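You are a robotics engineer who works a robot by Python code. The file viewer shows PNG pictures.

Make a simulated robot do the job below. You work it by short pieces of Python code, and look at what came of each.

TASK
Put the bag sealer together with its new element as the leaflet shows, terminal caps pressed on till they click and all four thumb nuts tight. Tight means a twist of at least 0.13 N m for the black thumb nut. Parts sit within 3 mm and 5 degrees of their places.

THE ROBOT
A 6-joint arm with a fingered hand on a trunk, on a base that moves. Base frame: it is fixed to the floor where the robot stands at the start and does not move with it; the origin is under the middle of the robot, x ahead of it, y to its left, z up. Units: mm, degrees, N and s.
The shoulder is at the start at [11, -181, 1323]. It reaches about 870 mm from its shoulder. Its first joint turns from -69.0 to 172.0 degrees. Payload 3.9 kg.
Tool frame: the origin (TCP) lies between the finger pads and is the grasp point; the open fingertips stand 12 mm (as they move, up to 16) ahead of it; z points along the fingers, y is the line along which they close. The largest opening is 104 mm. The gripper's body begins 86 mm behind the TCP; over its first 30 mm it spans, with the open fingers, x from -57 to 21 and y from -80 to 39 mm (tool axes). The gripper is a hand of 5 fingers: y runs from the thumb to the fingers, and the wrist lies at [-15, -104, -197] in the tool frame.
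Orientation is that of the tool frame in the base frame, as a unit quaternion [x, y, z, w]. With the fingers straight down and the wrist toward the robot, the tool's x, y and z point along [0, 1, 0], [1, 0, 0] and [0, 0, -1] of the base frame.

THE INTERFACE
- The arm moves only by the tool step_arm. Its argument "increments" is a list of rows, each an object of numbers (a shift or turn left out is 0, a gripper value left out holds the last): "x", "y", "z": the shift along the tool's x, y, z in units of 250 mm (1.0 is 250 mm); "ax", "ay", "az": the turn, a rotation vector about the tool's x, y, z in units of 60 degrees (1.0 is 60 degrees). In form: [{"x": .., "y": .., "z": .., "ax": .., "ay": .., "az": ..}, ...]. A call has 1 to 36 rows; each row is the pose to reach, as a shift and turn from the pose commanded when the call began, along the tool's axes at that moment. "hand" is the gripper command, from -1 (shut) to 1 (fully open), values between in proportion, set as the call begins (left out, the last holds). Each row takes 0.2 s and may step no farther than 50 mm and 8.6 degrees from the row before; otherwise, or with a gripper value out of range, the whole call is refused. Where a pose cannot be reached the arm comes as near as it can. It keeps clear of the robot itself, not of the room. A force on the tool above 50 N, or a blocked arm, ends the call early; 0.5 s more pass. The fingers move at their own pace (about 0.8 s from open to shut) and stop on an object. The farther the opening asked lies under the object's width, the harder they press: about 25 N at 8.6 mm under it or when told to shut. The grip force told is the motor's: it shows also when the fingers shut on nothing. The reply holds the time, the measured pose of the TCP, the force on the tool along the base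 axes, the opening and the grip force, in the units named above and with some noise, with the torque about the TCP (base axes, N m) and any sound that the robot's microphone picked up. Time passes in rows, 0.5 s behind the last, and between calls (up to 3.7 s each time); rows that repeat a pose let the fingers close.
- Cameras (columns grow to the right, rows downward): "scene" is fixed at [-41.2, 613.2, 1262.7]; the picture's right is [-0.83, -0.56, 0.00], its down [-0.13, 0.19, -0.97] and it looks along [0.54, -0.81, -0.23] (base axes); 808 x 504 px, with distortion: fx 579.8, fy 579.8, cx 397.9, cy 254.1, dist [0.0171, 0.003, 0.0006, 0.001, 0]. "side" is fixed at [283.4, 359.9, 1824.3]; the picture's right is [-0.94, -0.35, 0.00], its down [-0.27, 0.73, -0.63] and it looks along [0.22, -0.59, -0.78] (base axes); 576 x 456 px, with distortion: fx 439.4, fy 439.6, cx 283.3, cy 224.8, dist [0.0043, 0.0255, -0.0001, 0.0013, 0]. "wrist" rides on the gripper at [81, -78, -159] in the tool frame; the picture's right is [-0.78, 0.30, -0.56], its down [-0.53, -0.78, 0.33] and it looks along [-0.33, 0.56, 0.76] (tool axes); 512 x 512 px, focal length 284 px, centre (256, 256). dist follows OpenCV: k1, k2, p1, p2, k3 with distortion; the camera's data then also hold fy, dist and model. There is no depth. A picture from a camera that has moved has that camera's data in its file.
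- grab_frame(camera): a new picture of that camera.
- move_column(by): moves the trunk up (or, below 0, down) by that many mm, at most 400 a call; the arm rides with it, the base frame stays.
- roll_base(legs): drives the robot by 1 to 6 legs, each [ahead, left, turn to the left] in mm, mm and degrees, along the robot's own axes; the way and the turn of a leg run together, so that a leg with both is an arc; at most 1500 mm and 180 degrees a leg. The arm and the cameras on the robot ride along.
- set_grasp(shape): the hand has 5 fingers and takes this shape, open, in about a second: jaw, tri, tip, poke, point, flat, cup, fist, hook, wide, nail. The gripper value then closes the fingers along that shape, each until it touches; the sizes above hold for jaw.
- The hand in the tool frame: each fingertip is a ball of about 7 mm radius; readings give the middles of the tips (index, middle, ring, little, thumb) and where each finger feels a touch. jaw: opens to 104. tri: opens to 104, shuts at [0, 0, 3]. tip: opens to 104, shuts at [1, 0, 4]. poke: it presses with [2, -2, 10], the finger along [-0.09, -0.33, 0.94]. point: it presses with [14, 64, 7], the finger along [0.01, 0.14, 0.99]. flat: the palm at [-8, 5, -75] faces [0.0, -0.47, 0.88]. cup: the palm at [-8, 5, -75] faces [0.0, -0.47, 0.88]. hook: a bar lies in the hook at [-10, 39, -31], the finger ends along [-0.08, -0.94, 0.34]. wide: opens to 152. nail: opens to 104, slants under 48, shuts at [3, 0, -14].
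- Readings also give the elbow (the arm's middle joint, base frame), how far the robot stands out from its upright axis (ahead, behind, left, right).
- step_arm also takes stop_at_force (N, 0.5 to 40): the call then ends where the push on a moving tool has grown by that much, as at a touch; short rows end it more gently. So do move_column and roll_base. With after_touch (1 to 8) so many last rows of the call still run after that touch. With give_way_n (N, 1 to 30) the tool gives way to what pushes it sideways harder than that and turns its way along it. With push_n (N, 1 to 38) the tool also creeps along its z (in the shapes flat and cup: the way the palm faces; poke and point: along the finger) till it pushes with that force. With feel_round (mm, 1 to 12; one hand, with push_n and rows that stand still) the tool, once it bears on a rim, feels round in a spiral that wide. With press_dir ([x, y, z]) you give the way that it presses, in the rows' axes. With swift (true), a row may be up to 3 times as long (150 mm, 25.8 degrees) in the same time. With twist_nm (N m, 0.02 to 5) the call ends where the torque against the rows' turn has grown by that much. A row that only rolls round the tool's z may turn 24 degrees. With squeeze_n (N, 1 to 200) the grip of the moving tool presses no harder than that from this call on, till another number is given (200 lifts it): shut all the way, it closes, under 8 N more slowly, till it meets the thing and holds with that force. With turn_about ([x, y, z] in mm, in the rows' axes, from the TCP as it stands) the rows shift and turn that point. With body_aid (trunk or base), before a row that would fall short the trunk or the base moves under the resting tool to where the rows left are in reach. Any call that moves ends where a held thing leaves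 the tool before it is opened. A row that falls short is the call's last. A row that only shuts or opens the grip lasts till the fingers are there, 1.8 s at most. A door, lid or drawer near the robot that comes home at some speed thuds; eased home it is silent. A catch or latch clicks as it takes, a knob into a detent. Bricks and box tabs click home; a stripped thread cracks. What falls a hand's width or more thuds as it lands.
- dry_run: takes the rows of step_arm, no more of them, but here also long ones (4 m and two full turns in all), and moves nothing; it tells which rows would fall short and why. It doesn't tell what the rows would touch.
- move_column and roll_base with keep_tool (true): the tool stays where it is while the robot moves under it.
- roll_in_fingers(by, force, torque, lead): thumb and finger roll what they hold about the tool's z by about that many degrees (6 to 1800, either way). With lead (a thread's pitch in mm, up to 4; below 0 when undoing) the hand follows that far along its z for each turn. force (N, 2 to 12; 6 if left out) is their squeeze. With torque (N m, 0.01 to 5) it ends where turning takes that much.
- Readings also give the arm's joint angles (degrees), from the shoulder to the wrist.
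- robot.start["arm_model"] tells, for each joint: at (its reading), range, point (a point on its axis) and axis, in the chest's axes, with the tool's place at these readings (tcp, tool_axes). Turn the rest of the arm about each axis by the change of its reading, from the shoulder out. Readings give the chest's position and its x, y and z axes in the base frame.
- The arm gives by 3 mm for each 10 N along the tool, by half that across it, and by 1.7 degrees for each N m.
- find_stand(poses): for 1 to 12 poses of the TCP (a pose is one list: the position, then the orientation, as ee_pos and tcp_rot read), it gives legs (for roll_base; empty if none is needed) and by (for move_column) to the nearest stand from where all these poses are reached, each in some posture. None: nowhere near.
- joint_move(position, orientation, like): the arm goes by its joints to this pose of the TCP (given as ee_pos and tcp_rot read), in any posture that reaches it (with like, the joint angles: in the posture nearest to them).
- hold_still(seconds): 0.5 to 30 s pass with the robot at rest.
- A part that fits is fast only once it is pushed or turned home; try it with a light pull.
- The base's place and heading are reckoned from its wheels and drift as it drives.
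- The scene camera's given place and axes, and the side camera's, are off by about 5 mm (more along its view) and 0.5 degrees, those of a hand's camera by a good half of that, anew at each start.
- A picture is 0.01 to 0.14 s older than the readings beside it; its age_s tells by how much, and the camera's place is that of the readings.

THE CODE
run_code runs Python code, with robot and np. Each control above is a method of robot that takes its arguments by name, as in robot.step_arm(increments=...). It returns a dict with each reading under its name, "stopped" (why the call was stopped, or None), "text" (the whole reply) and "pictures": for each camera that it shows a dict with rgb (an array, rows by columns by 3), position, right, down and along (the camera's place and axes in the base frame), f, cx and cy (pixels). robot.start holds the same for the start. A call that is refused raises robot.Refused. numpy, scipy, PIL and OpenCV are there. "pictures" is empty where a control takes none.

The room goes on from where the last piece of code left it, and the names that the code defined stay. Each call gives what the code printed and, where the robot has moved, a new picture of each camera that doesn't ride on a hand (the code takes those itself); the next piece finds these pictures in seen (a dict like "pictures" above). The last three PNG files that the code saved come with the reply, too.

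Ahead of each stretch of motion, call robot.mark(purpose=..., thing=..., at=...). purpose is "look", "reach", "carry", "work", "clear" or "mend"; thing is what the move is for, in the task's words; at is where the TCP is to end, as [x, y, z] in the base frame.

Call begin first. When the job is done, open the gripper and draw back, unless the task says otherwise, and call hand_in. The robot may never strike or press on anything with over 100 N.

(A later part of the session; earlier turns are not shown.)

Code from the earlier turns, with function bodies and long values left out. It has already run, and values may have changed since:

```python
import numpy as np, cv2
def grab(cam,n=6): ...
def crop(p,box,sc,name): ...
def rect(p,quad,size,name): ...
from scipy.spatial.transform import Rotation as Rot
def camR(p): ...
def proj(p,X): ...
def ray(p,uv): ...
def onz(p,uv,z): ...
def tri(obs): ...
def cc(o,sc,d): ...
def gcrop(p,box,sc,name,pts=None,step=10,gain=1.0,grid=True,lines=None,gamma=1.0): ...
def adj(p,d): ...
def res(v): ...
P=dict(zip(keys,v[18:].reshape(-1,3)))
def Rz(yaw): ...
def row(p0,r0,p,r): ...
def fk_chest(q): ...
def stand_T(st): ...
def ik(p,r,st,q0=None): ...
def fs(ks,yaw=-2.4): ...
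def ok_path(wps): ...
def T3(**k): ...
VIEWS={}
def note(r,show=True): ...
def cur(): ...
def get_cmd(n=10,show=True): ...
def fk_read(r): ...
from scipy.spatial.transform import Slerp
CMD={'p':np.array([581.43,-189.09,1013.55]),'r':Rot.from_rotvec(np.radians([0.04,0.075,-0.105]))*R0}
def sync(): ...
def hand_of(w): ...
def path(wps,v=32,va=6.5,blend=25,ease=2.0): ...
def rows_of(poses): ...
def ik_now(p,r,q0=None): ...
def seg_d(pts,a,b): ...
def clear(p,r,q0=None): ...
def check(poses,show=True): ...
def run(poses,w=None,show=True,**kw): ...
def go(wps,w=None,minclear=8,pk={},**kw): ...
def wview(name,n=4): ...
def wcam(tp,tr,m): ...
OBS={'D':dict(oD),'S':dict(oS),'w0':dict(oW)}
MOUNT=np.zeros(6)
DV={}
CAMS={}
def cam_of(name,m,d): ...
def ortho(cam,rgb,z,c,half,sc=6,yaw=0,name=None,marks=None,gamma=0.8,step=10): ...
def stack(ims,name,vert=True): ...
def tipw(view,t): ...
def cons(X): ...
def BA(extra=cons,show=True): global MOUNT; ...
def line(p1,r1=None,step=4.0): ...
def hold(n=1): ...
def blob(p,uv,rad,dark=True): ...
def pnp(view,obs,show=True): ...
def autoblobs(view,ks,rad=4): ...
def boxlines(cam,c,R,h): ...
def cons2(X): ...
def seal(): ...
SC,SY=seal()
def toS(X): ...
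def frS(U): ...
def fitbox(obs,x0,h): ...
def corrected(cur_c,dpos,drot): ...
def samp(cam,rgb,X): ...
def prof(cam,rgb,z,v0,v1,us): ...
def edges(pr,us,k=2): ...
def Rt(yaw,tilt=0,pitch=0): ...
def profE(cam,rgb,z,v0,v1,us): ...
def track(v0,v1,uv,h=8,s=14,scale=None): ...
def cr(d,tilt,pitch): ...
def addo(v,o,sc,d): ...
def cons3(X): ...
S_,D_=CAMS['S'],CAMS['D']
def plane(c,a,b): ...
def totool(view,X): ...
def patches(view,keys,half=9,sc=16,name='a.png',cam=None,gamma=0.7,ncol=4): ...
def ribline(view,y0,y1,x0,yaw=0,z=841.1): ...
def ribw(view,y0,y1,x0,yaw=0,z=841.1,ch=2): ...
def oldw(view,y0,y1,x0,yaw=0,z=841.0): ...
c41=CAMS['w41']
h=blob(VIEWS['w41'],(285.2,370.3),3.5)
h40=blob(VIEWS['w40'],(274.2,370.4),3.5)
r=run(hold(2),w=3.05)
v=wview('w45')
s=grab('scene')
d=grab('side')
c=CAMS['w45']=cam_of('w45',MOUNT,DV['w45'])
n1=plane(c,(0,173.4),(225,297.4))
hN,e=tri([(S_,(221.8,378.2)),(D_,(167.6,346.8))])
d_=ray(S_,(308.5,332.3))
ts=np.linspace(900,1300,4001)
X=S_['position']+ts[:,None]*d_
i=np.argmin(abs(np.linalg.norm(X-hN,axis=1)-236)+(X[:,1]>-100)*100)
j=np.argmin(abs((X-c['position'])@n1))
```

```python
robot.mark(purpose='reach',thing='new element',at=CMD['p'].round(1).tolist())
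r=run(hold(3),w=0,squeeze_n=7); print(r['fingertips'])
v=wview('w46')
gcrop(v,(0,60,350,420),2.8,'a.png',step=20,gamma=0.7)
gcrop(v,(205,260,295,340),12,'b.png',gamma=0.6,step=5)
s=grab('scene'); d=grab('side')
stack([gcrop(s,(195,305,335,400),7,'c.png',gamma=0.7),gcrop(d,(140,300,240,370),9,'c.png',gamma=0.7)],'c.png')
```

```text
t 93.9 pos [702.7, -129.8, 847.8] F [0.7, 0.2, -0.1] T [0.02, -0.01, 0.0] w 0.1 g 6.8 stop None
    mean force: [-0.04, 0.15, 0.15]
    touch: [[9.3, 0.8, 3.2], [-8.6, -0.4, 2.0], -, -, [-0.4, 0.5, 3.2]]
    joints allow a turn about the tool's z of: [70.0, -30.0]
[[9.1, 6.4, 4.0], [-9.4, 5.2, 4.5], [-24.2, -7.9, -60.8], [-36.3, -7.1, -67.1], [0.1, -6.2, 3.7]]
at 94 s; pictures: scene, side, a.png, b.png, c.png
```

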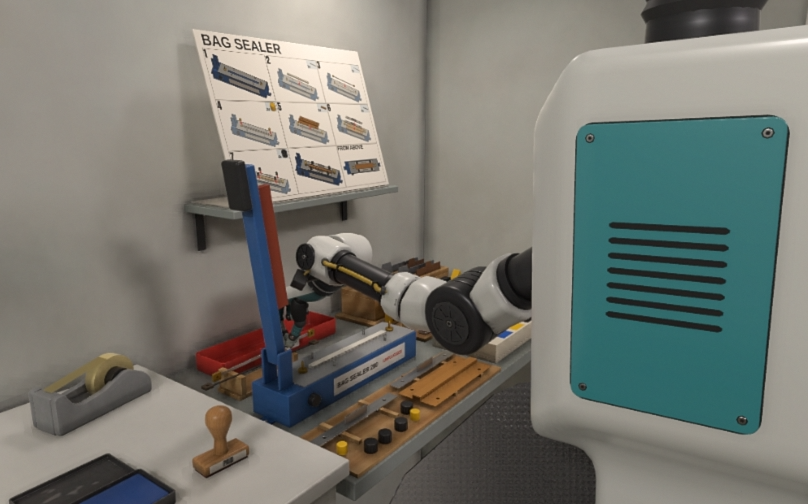

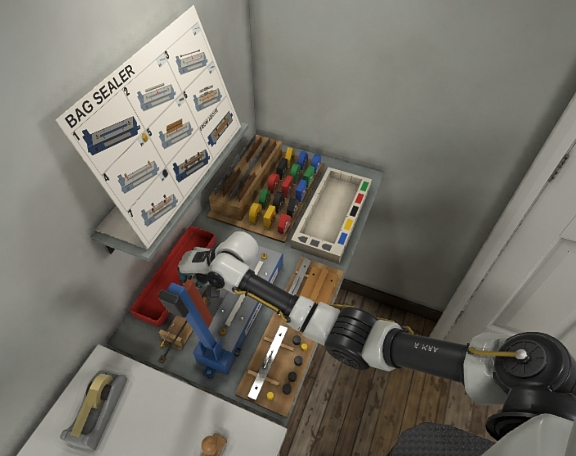

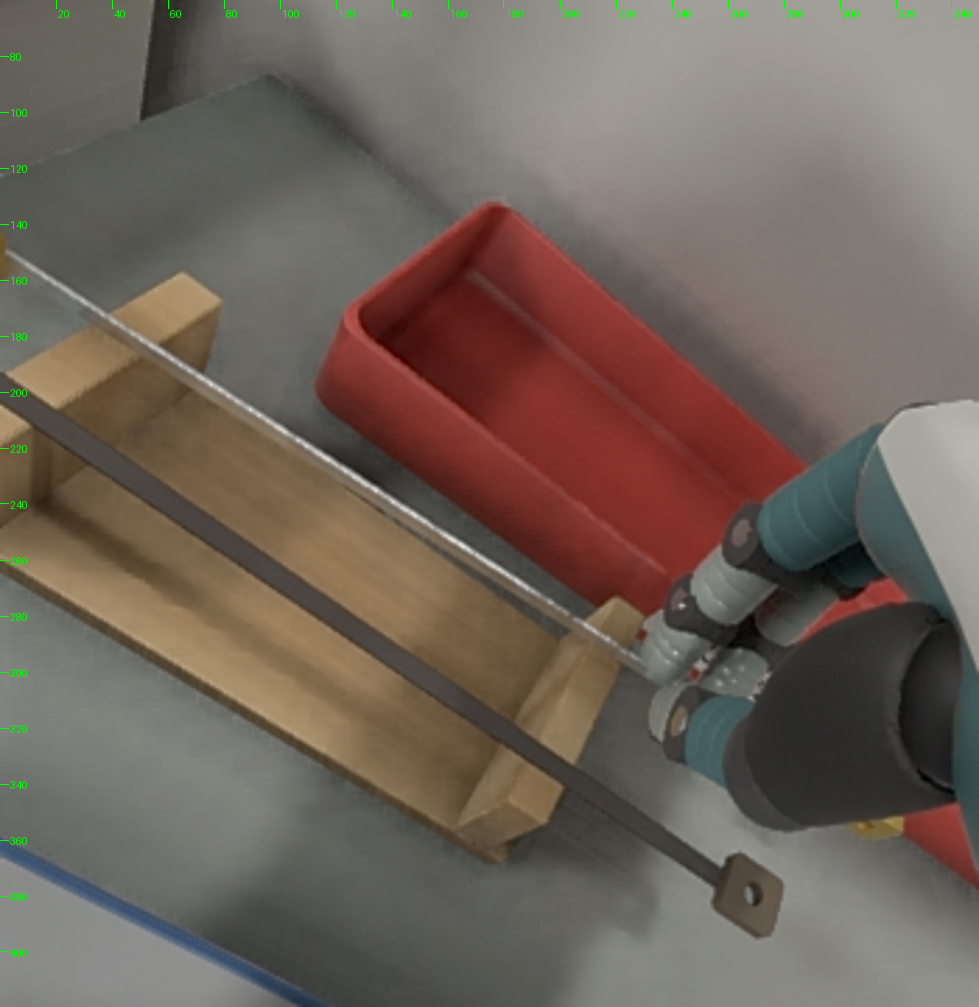

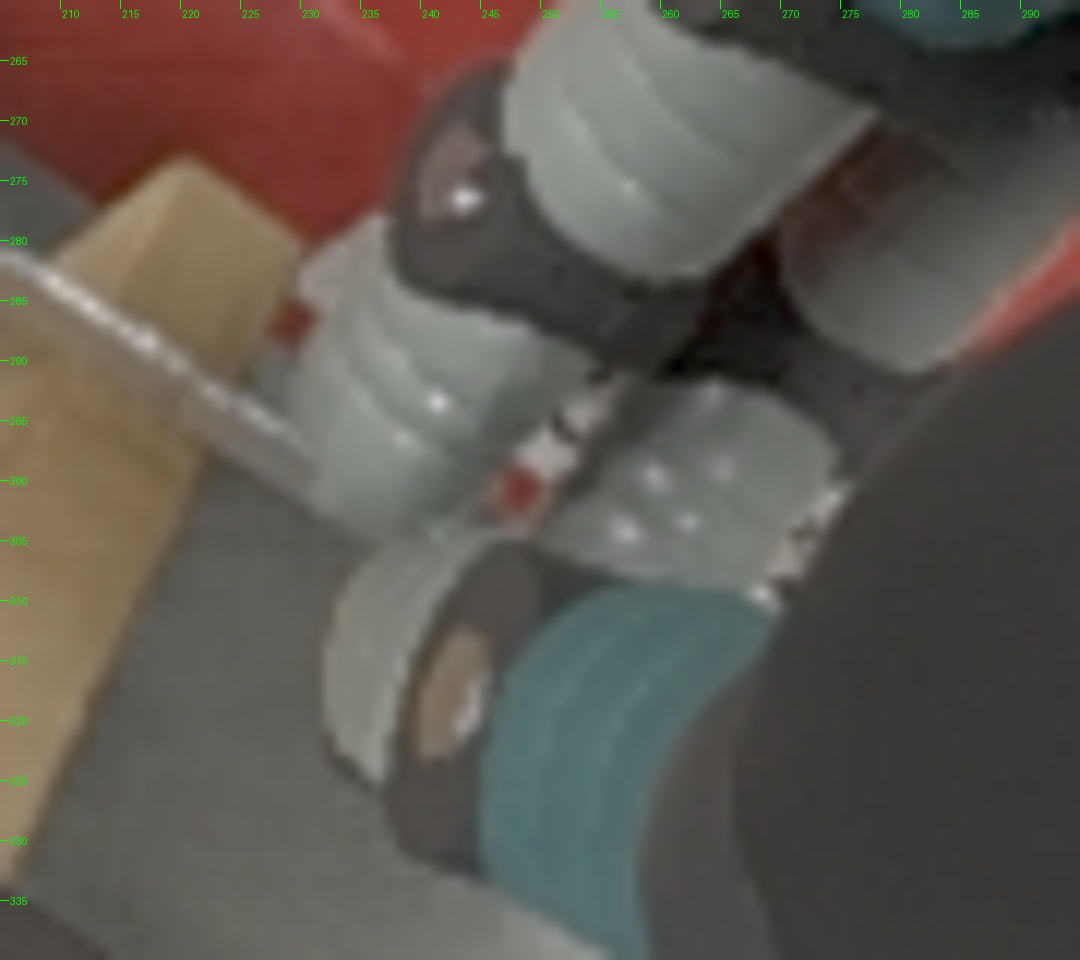

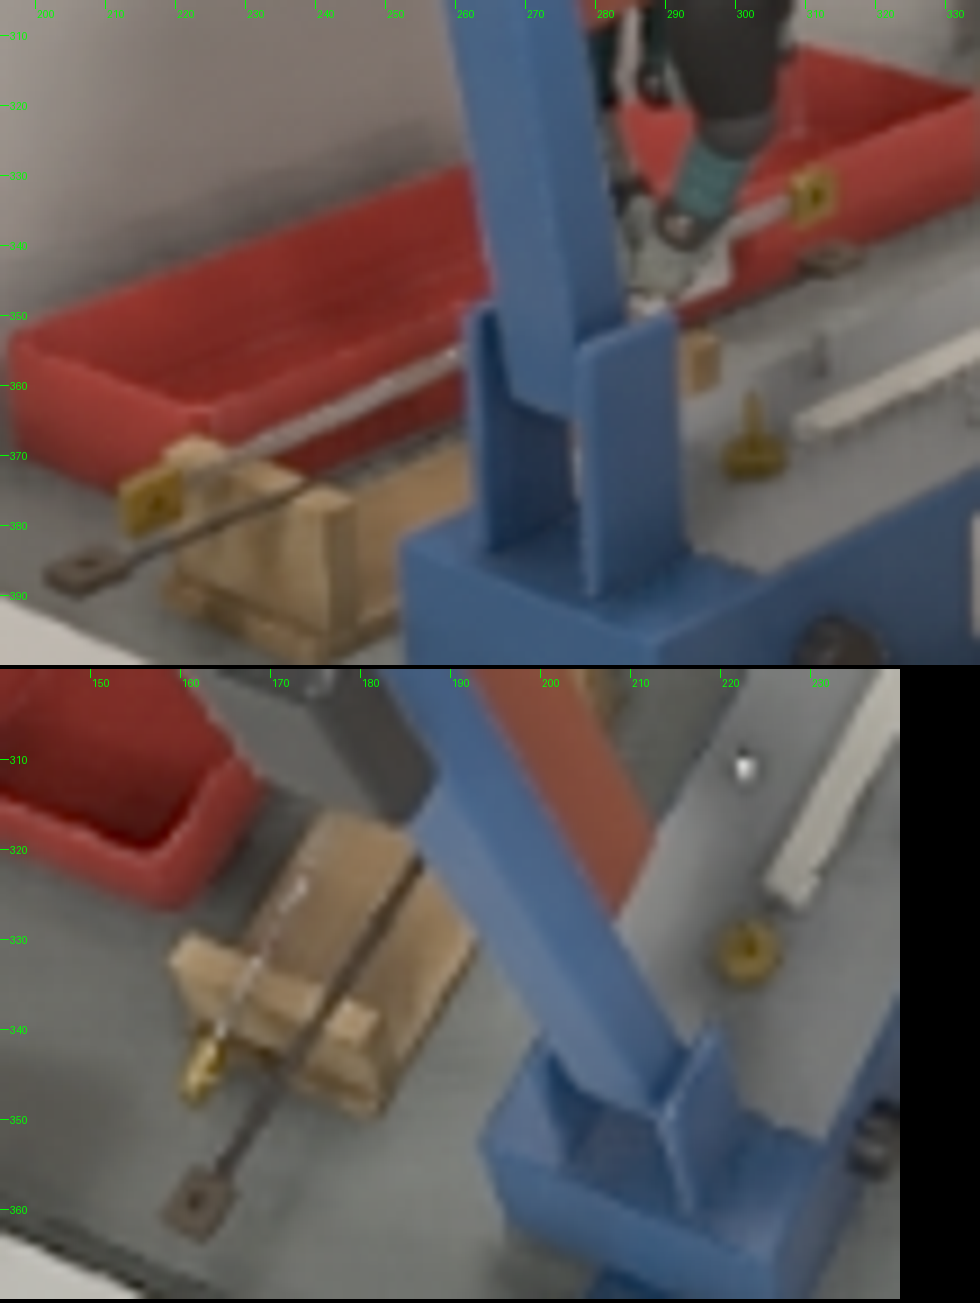

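```python
DV['w46']=DV['w44'].copy(); c=CAMS['w46']=cam_of('w46',MOUNT,DV['w46'])
hN,e=tri([(S_,(217.3,376.8)),(D_,(162.4,344.3))]); print(hN,e,totool('w46',hN))
d_=ray(S_,(311.5,332.8)); X=S_['position']+ts[:,None]*d_; i=np.argmin(abs(np.linalg.norm(X-hN,axis=1)-236)+(X[:,1]>-100)*100); print(X[i],totool('w46',X[i]))
print(tri([(S_,(311.5,332.8)),(c,(311,355.2))]))
nu=plane(c,(3,149.6),(217,288.3)); nl=plane(c,(30,172.0),(230,301.5))
for nm,n in (('up',nu),('low',nl)):
  for y in (12,-107,-131):
    for z in ((845.6,847) if nm=='up' else (840.6,842)): 
        x=(n@c['position']-n[1]*y-n[2]*z)/n[0]; print(nm,y,z,round(x,1),totool('w46',[x,y,z]).round(1))
```

```text
[698.62  39.24 842.83] [[-0.4, 0.0], [0.2, -0.1]] [169.48   5.08   5.31]
[ 701.83 -196.74  844.41] [-66.31  -4.41   2.32]
(array([ 699.04, -194.23,  845.91]), [[0.2, -0.0], [-0.3, -0.4]])
up 12 845.6 699.4 [142.2   4.7   2.5]
up 12 847 698.4 [142.3   4.    0.9]
up -107 845.6 701.8 [23.3  0.6  1.8]
up -107 847 700.8 [23.3 -0.1  0.3]
up -131 845.6 702.3 [-0.7 -0.2  1.7]
up -131 847 701.3 [-0.6 -0.9  0.2]
low 12 840.6 700.0 [142.2   4.7   7.5]
low 12 842 699.1 [142.3   4.    6. ]
low -107 840.6 701.9 [23.3  0.   6.8]
low -107 842 701.0 [23.3 -0.7  5.3]
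low -131 840.6 702.3 [-0.7 -0.9  6.7]
low -131 842 701.4 [-0.7 -1.6  5.2]
at 94 s; pictures: none, as the robot has not moved
```

```python
p0=CMD['p'].copy(); Rn=CMD['r']
robot.mark(purpose='carry',thing='new element',at=(p0+[0,0,16]).round(1).tolist())
r=run([(p0+[0,0,k],Rn) for k in (2,6,11,16)]); print(r['fingertips'])
v=wview('w47')
gcrop(v,(0,60,350,420),2.8,'a.png',step=20,gamma=0.7)
gcrop(v,(205,260,295,340),12,'b.png',gamma=0.6,step=5)
s=grab('scene'); d=grab('side')
stack([gcrop(s,(195,305,335,400),7,'c.png',gamma=0.7),gcrop(d,(140,300,240,370),9,'c.png',gamma=0.7)],'c.png')
```

```text
t 95.1 pos [703.2, -129.3, 863.2] F [-0.8, -1.0, 0.8] T [-0.01, -0.01, -0.02] w 0.1 g 7.2 stop None
    touch: [[9.6, 0.7, 3.3], [-8.9, -0.1, 2.6], -, -, [-0.7, 1.1, 3.2]]
    joints allow a turn about the tool's z of: [80.0, -30.0]
[[9.1, 6.4, 4.0], [-9.4, 5.2, 4.5], [-25.2, -4.3, -66.0], [-37.1, -6.3, -70.5], [0.1, -6.2, 3.7]]
at 95 s; pictures: scene, side, a.png, b.png, c.png
```

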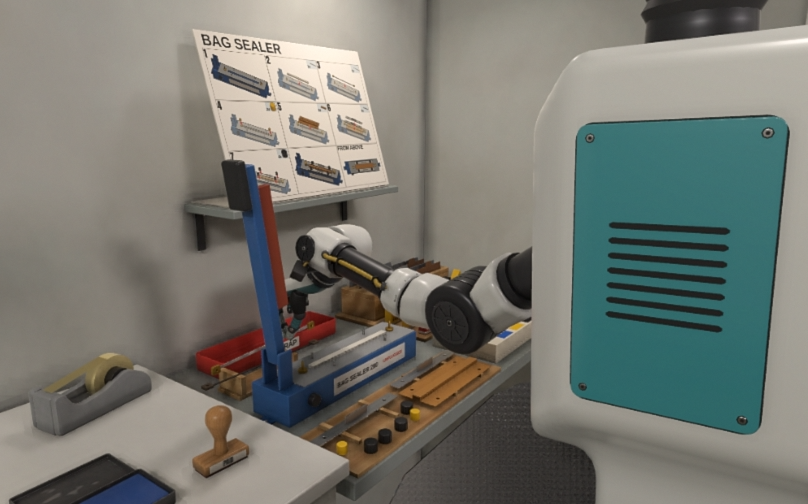

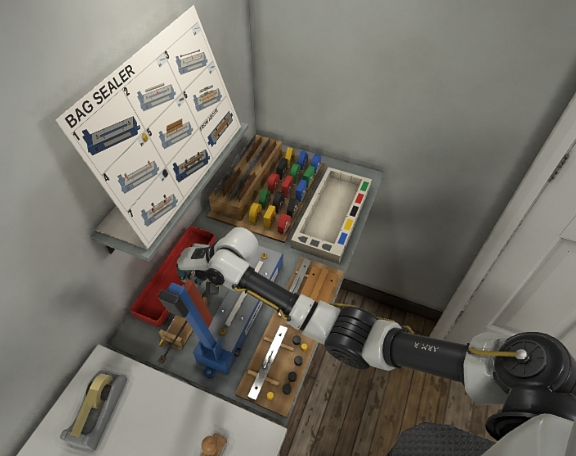

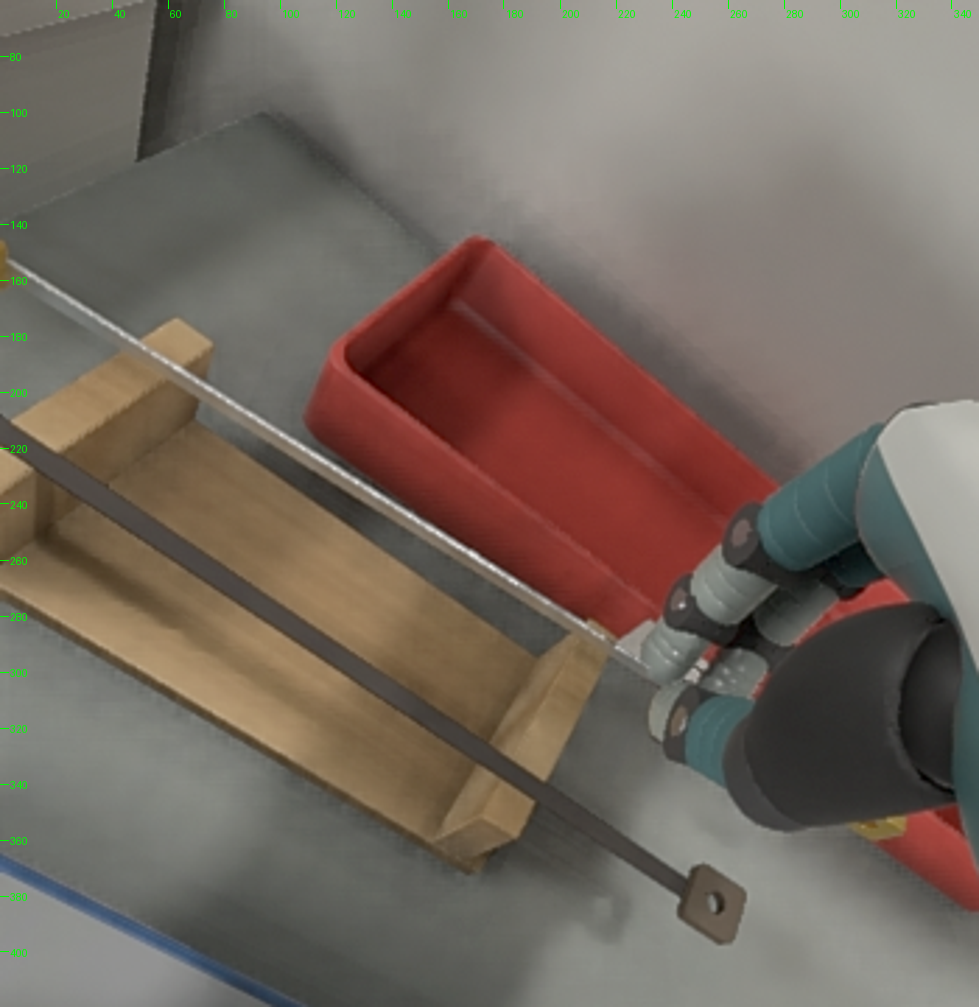

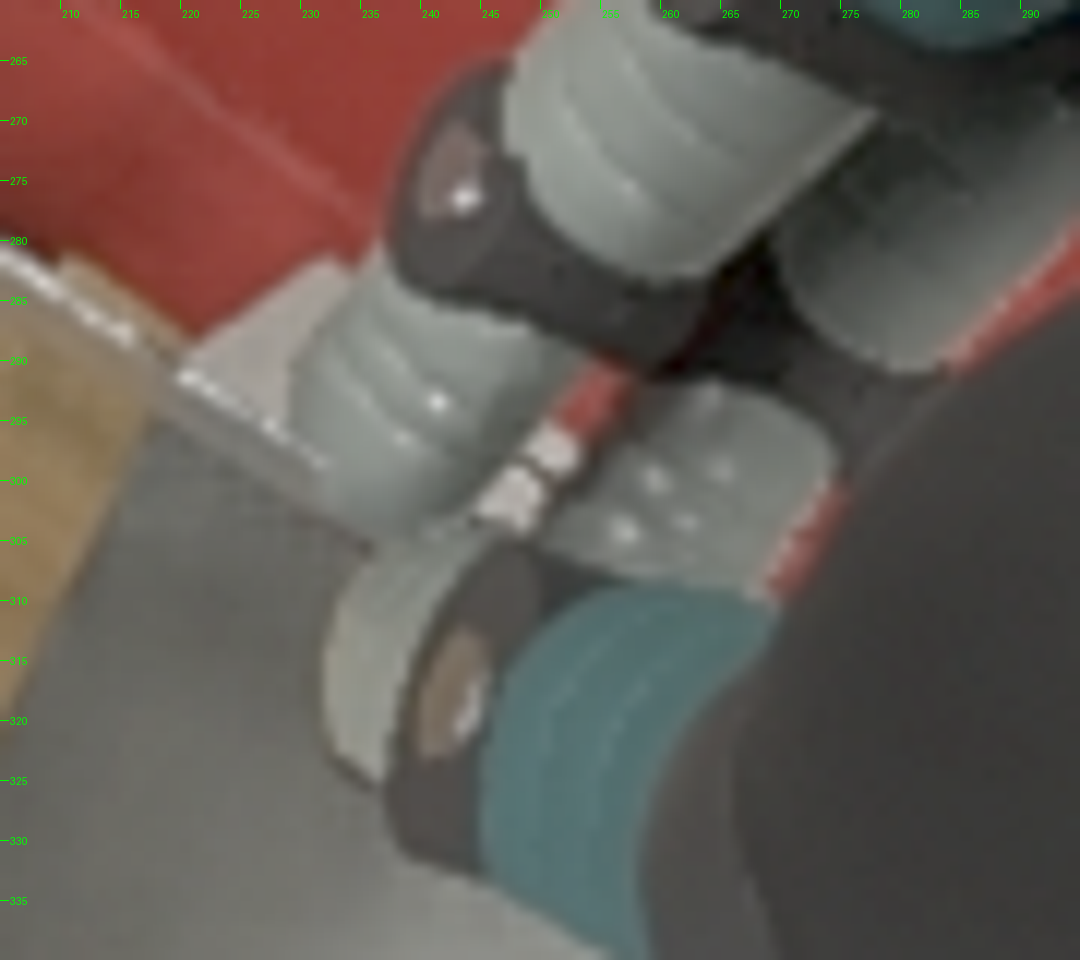

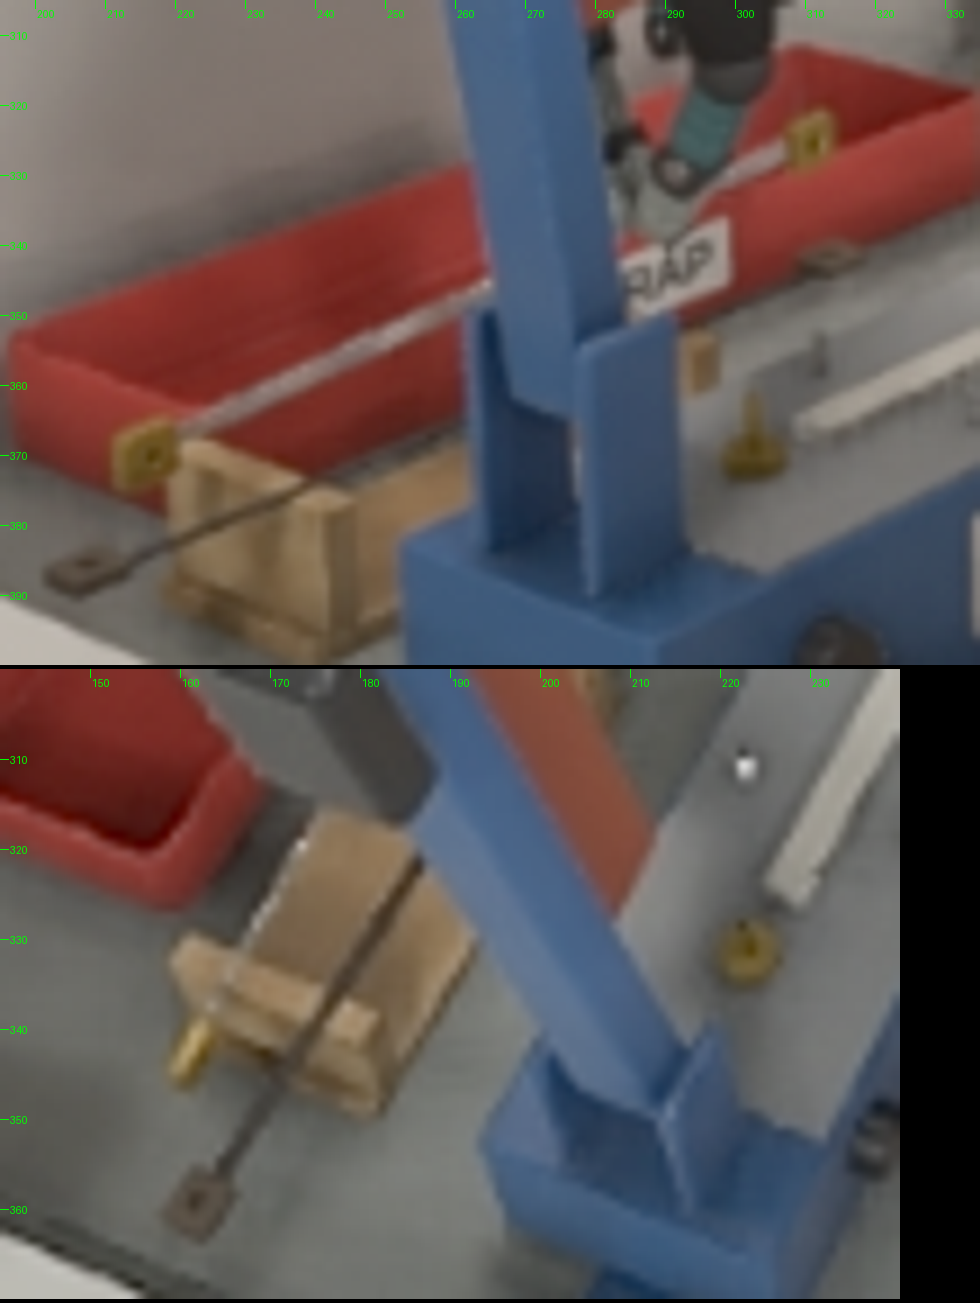

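```python
DV['w47']=DV['w44'].copy(); c=CAMS['w47']=cam_of('w47',MOUNT,DV['w47'])
hN,e=tri([(S_,(216.6,370.0)),(D_,(160.9,342.5))]); print(hN,e,totool('w47',hN))
print(totool('w47',tri([(S_,(311.0,325.3)),(c,(311,355.2))])[0]))
EN=np.array([169.3,7.9,7.3]); EF=np.array([-66.5,-3.0,2.4]); EP=np.array([0,0.0,3.8])   # ribbon line in the tool frame
def align(R,a_t,target):
    a=R.apply(a_t/np.linalg.norm(a_t)); ax=np.cross(a,target); s=np.linalg.norm(ax)
    return Rot.from_rotvec(ax/s*np.arcsin(s))*R
vdir=np.array([-np.sin(np.radians(SY)),np.cos(np.radians(SY)),0]); udir=np.array([vdir[1],-vdir[0],0]); print(SC,SY,vdir)
def SP(u,v,z): return np.array([SC[0],SC[1],0])+u*udir+v*vdir+[0,0,z]
Rp=align(Rt(SY,0,30),EN-EF,vdir)
pp=SP(17,-50,880)-Rp.apply(EP)
Rm=Slerp([0,1],Rot.concatenate([CMD['r'],Rp]))
wps=[(np.array([690,-172,885.]),Rm(0.1)),(np.array([635,-203,892.]),Rm(0.55)),(pp,Rp)]
ps=path(wps,v=22,va=5); check(ps)
for p,r in ps: print(p.round(0),(p+r.apply(EN)).round(0),(p+r.apply(EF)).round(0))
for pit in (30,32,34):
    R=align(Rt(SY,0,pit),EN-EF,vdir); q,e,o,pt=clear(SP(17,-50,867)-R.apply(EP),R); print(pit,q.round(0),e)
```

```text
[698.61  40.23 855.3 ] [[-0.7, 0.1], [0.4, -0.2]] [170.47   4.64   8.81]
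[-63.63  -6.57   0.72]
[ 568.4  -151.03  860.8 ] -2.5114353110240137 [0.04 1.   0.  ]
12 rows {'lever': ('cam', 37), 'shelf': ('hous', 48)} q [ 65.  18.   0.  33.  12. -91. -14.] elbow [ 317.  -81. 1102.] every row is in reach
[ 700. -137.  866.] [700.  33. 860.] [ 701. -204.  864.]
[ 696. -150.  873.] [697.  19. 867.] [ 697. -217.  870.]
[ 689. -165.  881.] [690.   4. 875.] [ 690. -232.  878.]
[ 679. -177.  886.] [680.  -8. 881.] [ 679. -244.  883.]
[ 665. -186.  888.] [666. -17. 883.] [ 664. -253.  885.]
[ 650. -194.  890.] [653. -25. 886.] [ 649. -261.  887.]
[ 636. -200.  891.] [639. -30. 887.] [ 634. -266.  887.]
[ 623. -202.  890.] [626. -33. 886.] [ 620. -269.  886.]
[ 609. -202.  888.] [614. -33. 884.] [ 606. -269.  884.]
[ 596. -202.  885.] [601. -33. 882.] [ 592. -269.  882.]
[ 588. -202.  884.] [594. -32. 880.] [ 584. -268.  880.]
[ 585. -202.  883.] [591. -32. 880.] [ 580. -268.  880.]
30 [ 66.  18.   0.  31.  12. -88. -15.] 3.0720402395042175e-13
32 [ 74.  18.   0.  13.   9. -81. -17.] 0.29892086465188994
34 [ 75.  17.   0.  13.   8. -82. -16.] 5.257013514054721
at 95 s; pictures: scene, side
```

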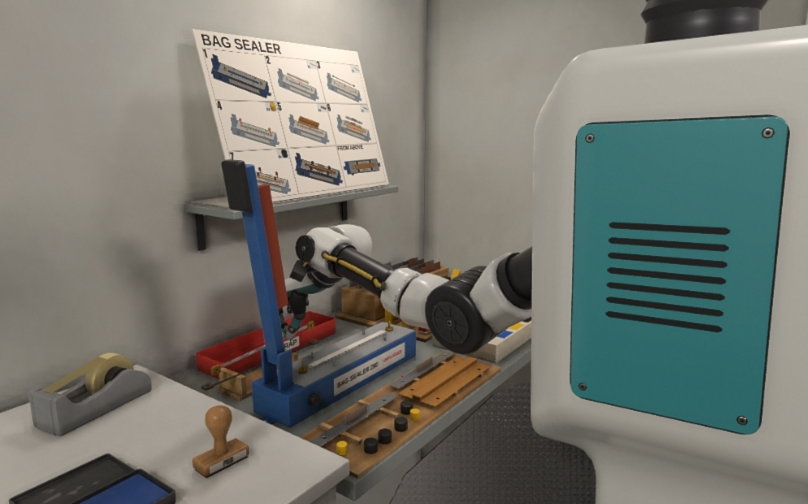

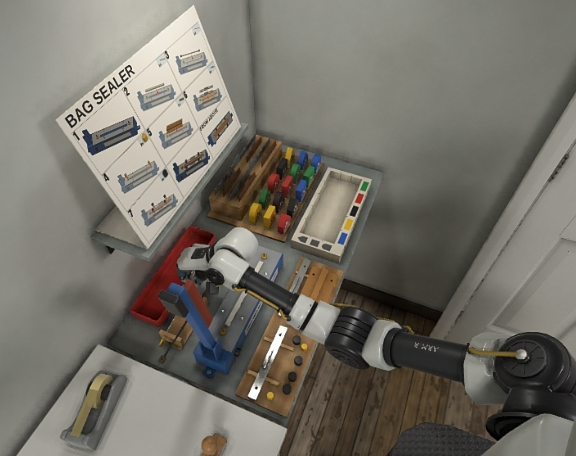

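```python
Rp=align(Rt(SY,0,28),EN-EF,vdir)
pp=SP(16,-50,880)-Rp.apply(EP)
Rm=Slerp([0,1],Rot.concatenate([CMD['r'],Rp]))
wps=[(np.array([690,-172,887.]),Rm(0.08)),(np.array([632,-202,894.]),Rm(0.5)),(pp,Rp)]
robot.mark(purpose='carry',thing='new element',at=pp.round(1).tolist())
r=go(wps,pk=dict(v=20,va=5)); print(r['fingertips'])
v=wview('w48')
gcrop(v,(0,0,512,512),2,'a.png',step=50,gamma=0.8)
s=grab('scene'); d=grab('side')
gcrop(s,(285,295,420,385),8,'b.png',gamma=0.7)
gcrop(d,(205,235,295,345),9,'c.png',gamma=0.7)
```

```text
12 rows {'lever': ('cam', 36), 'shelf': ('hous', 59)} q [ 61.  19.   0.  41.  14. -93. -13.] elbow [ 306.  -85. 1082.] every row is in reach
t 98.0 pos [584.5, -202.2, 882.8] F [0.7, -1.3, 0.1] T [-0.02, -0.01, -0.01] w 0.1 g 6.4 stop None
    touch: [[9.1, 1.4, 2.6], [-9.2, -0.4, 2.9], -, -, [-0.9, -0.7, 2.6]]
    joints allow a turn about the tool's z of: [70.0, -10.0]
[[9.1, 6.4, 4.0], [-9.4, 5.2, 4.5], [-24.9, -3.7, -65.3], [-37.1, -6.3, -70.5], [-0.3, -6.4, 1.6]]
at 98 s; pictures: scene, side, a.png, b.png, c.png
```

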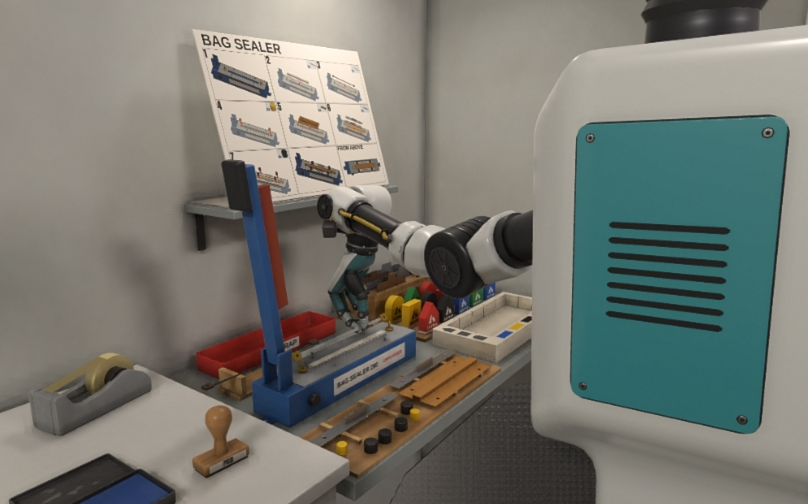

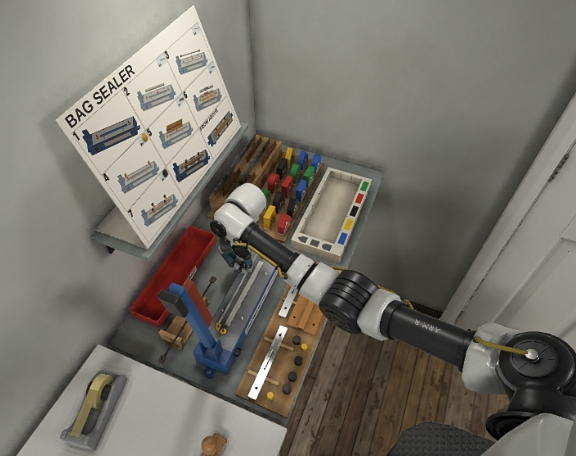

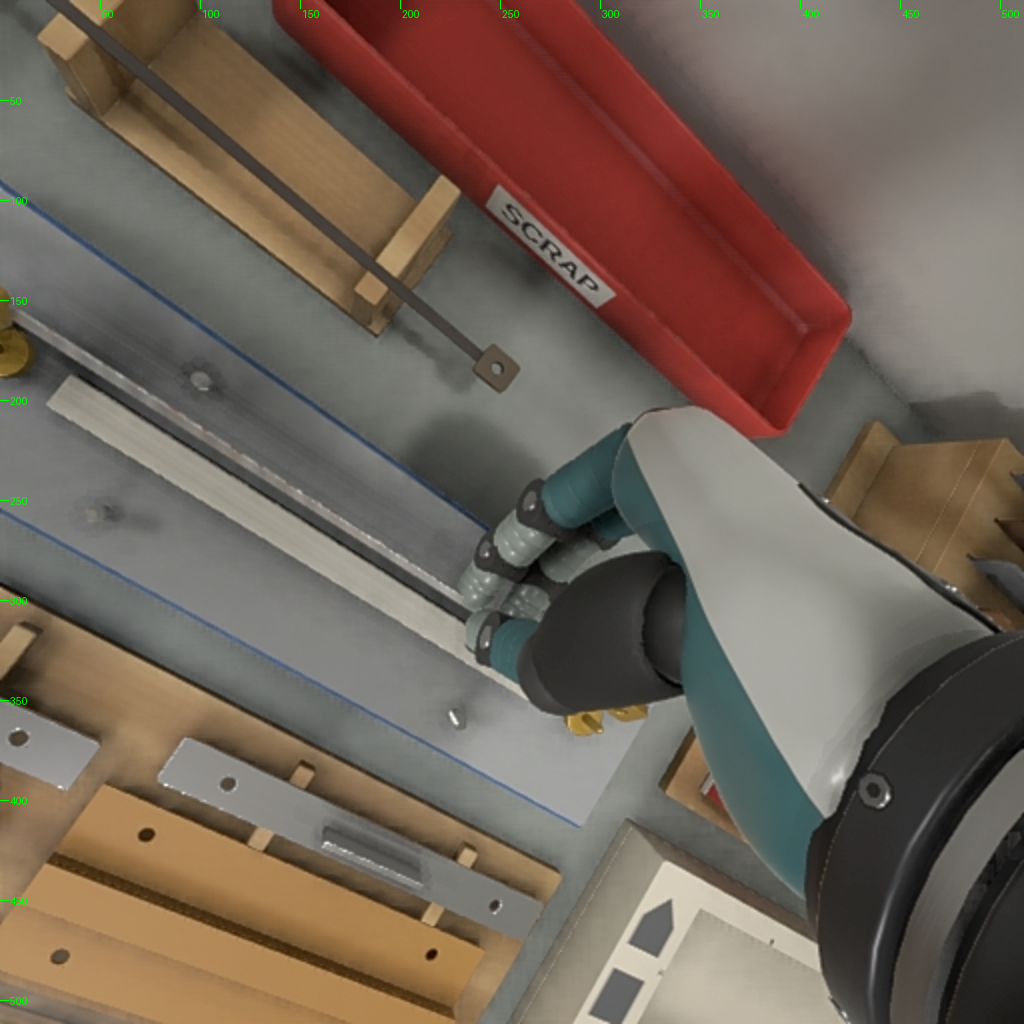

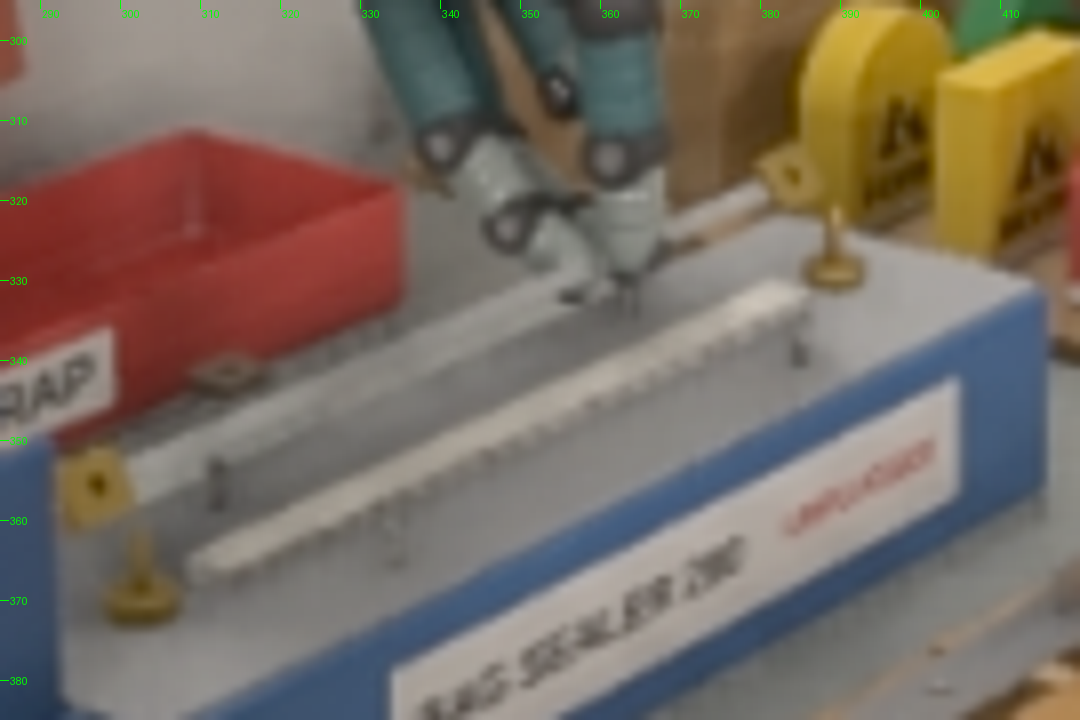

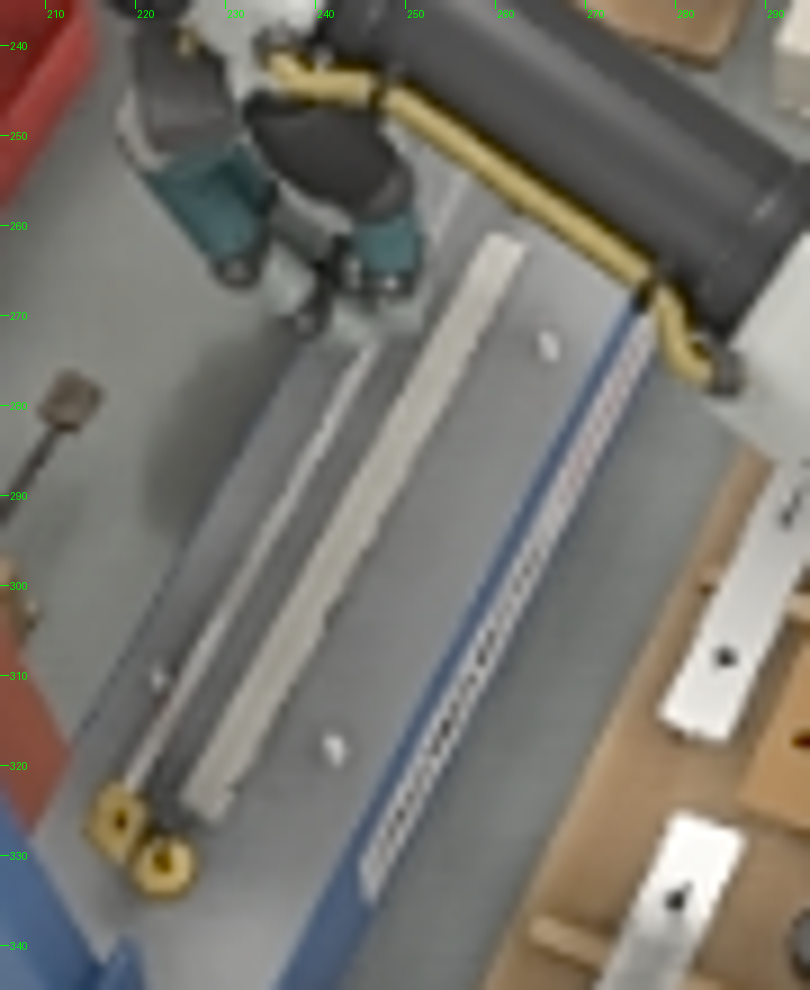

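```python
ob=autoblobs('w48',['b1N','b1F','cNB','cFB','cNF','b2F'],rad=4); print(ob)
patches('w48',['sNB','sNF','sFF','tBtop','b1N','b1F','cNB','cFB'])
gcrop(VIEWS['w48'],(270,335,335,380),16,'b.png',gamma=0.7,step=5)
gcrop(VIEWS['w48'],(0,135,60,215),13,'c.png',gamma=0.7,step=5)
```

```text
{'b1N': array([114.04, 391.98]), 'b1F': array([247.11, 452.69]), 'cNB': array([ 73.3 , 417.55]), 'cFB': array([215.81, 477.33]), 'cNF': array([ 29.99, 478.51]), 'b2F': array([  9.22, 369.24])}
at 98 s; pictures: a.png, b.png, c.png
```

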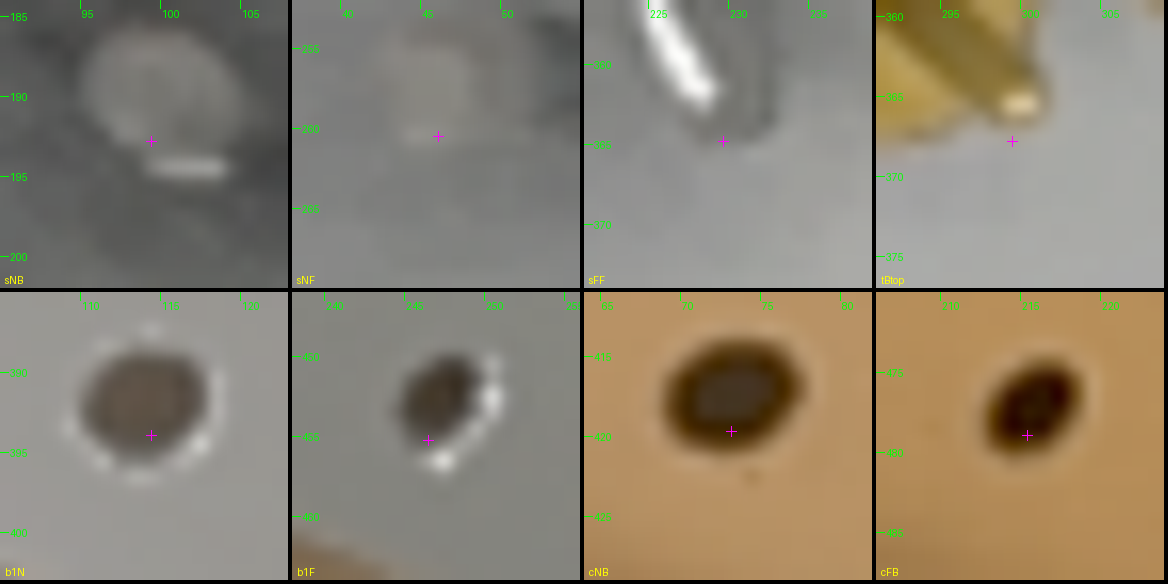

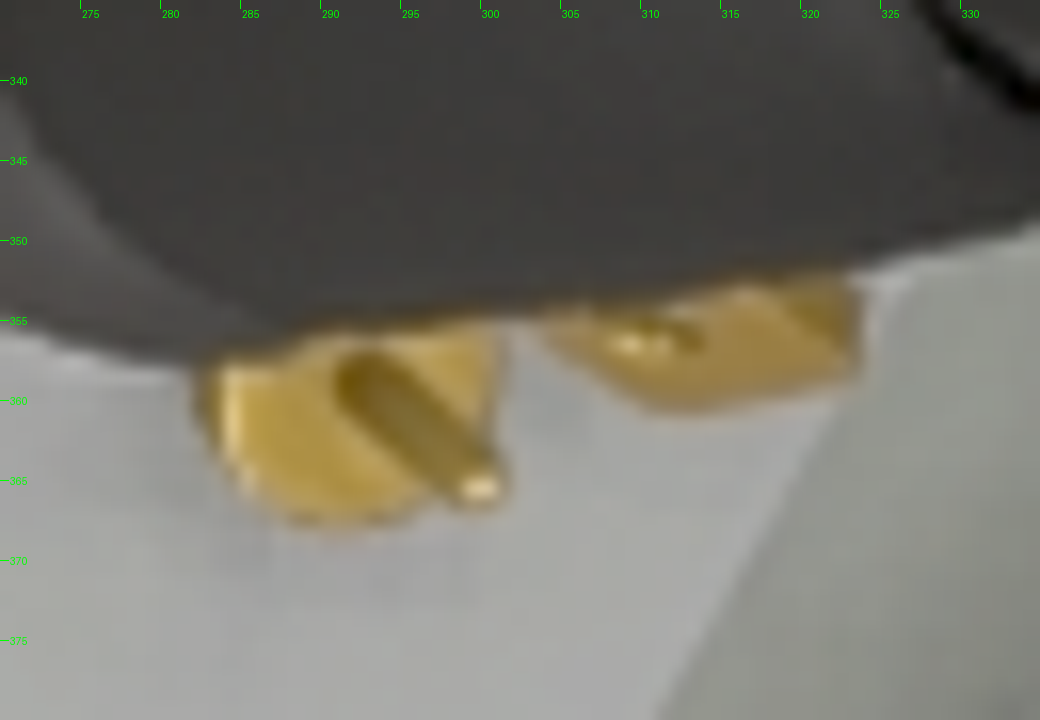

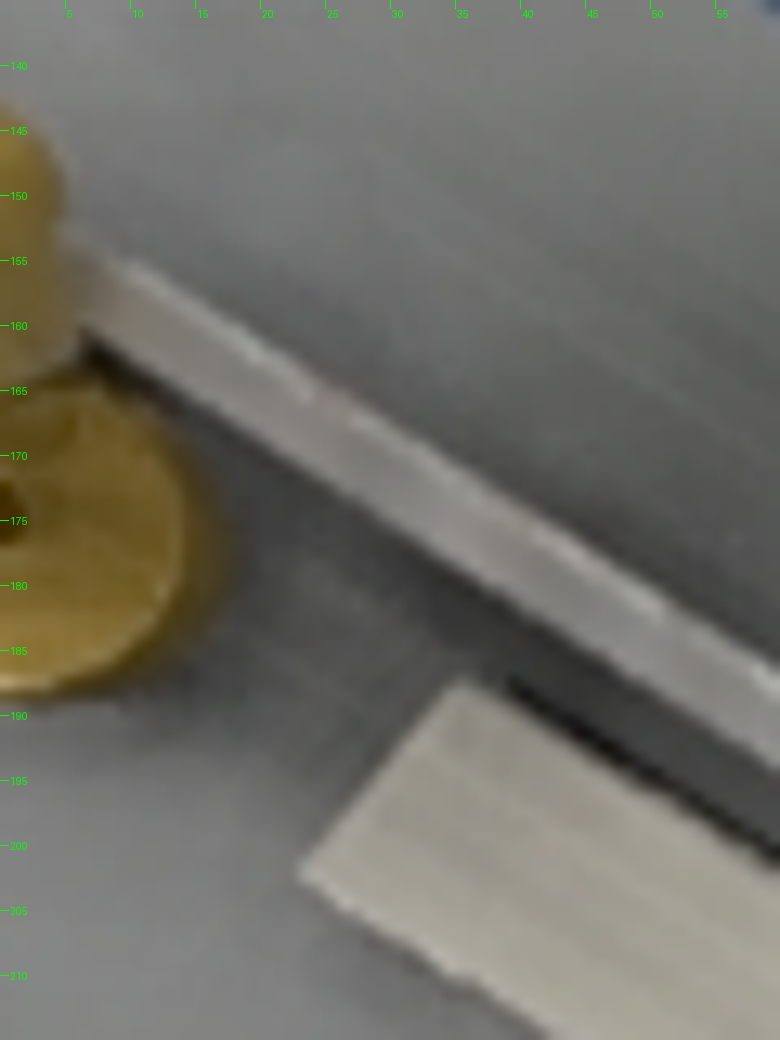

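```python
OBS['w48']=dict(ob); OBS['w48'].update(sNB=np.array([99.3,189.7]),sFF=np.array([230.5,362.5]),tBtop=np.array([299.8,365.0]),oFh=blob(VIEWS['w48'],(248.5,184),3.5,dark=False))
c=pnp('w48',OBS['w48'])
def uvz(X): X=np.array(X,float); d=X-np.array([SC[0],SC[1],0]); return np.array([d@udir,d@vdir,X[2]]).round(2)
hN,e=tri([(S_,(297.2,355.6)),(D_,(218.3,326.0))]); print('near',uvz(hN),e,totool('w48',hN))
hF,e=tri([(S_,(384.3,316.8)),(c,(311,355.6))]); print('far',uvz(hF),e,totool('w48',hF))
print('pinch',uvz(tipw('w48',EP)),'EN',uvz(tipw('w48',EN)),'EF',uvz(tipw('w48',EF)))
n=plane(c,(20,165.0),(225,295.8))
for v_ in (105,-40):
    for z in (878,880):
        u=(n@c['position']-n@SP(0,v_,z))/(n@udir); print(v_,z,round(u,1))
print('post A',uvz(tri([(S_,(302.6,361.6)),(D_,(222.9,329.0))])[0]),proj(S_,[P['tA'],P['tAtop'],P['tB'],P['tBtop']]),proj(D_,[P['tA'],P['tAtop']]))
gcrop(VIEWS['w48'],(195,265,275,335),12,'b.png',gamma=0.7,step=5,lines=[[(20,165),(225,295.8)]])
```

```text
w48 [-1.77 -1.03  0.02 -0.02 -0.1  -0.07] {'b1N': [0.4, -0.1], 'b1F': [-0.4, 0.7], 'cNB': [-0.1, 0.1], 'cFB': [-0.1, -0.2], 'cNF': [0.1, -0.0], 'b2F': [0.0, 0.3], 'sNB': [0.0, 0.1], 'sFF': [-0.6, -0.3], 'tBtop': [-0.1, 0.2], 'oFh': [2.3, -0.5]}
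near [  9.72 119.37 882.68] [[0.1, -0.0], [-0.1, 0.0]] [170.51   2.38   7.16]
far [  11.21 -116.65  882.35] [[-0.0, 0.0], [0.0, 0.1]] [-65.27  -6.75   1.8 ]
pinch [ 14.28 -51.11 880.02] EN [ 14.56 118.41 879.94] EF [  14.27 -117.69  880.02]
105 878 12.6
105 880 12.7
-40 878 13.6
-40 880 13.7
post A [ -1.25 118.59 874.7 ] [[302.67 369.02]
 [302.41 361.54]
 [389.29 328.22]
 [389.3  321.61]] [[223.18 331.2 ]
 [222.63 328.69]]
at 98 s; pictures: b.png
```

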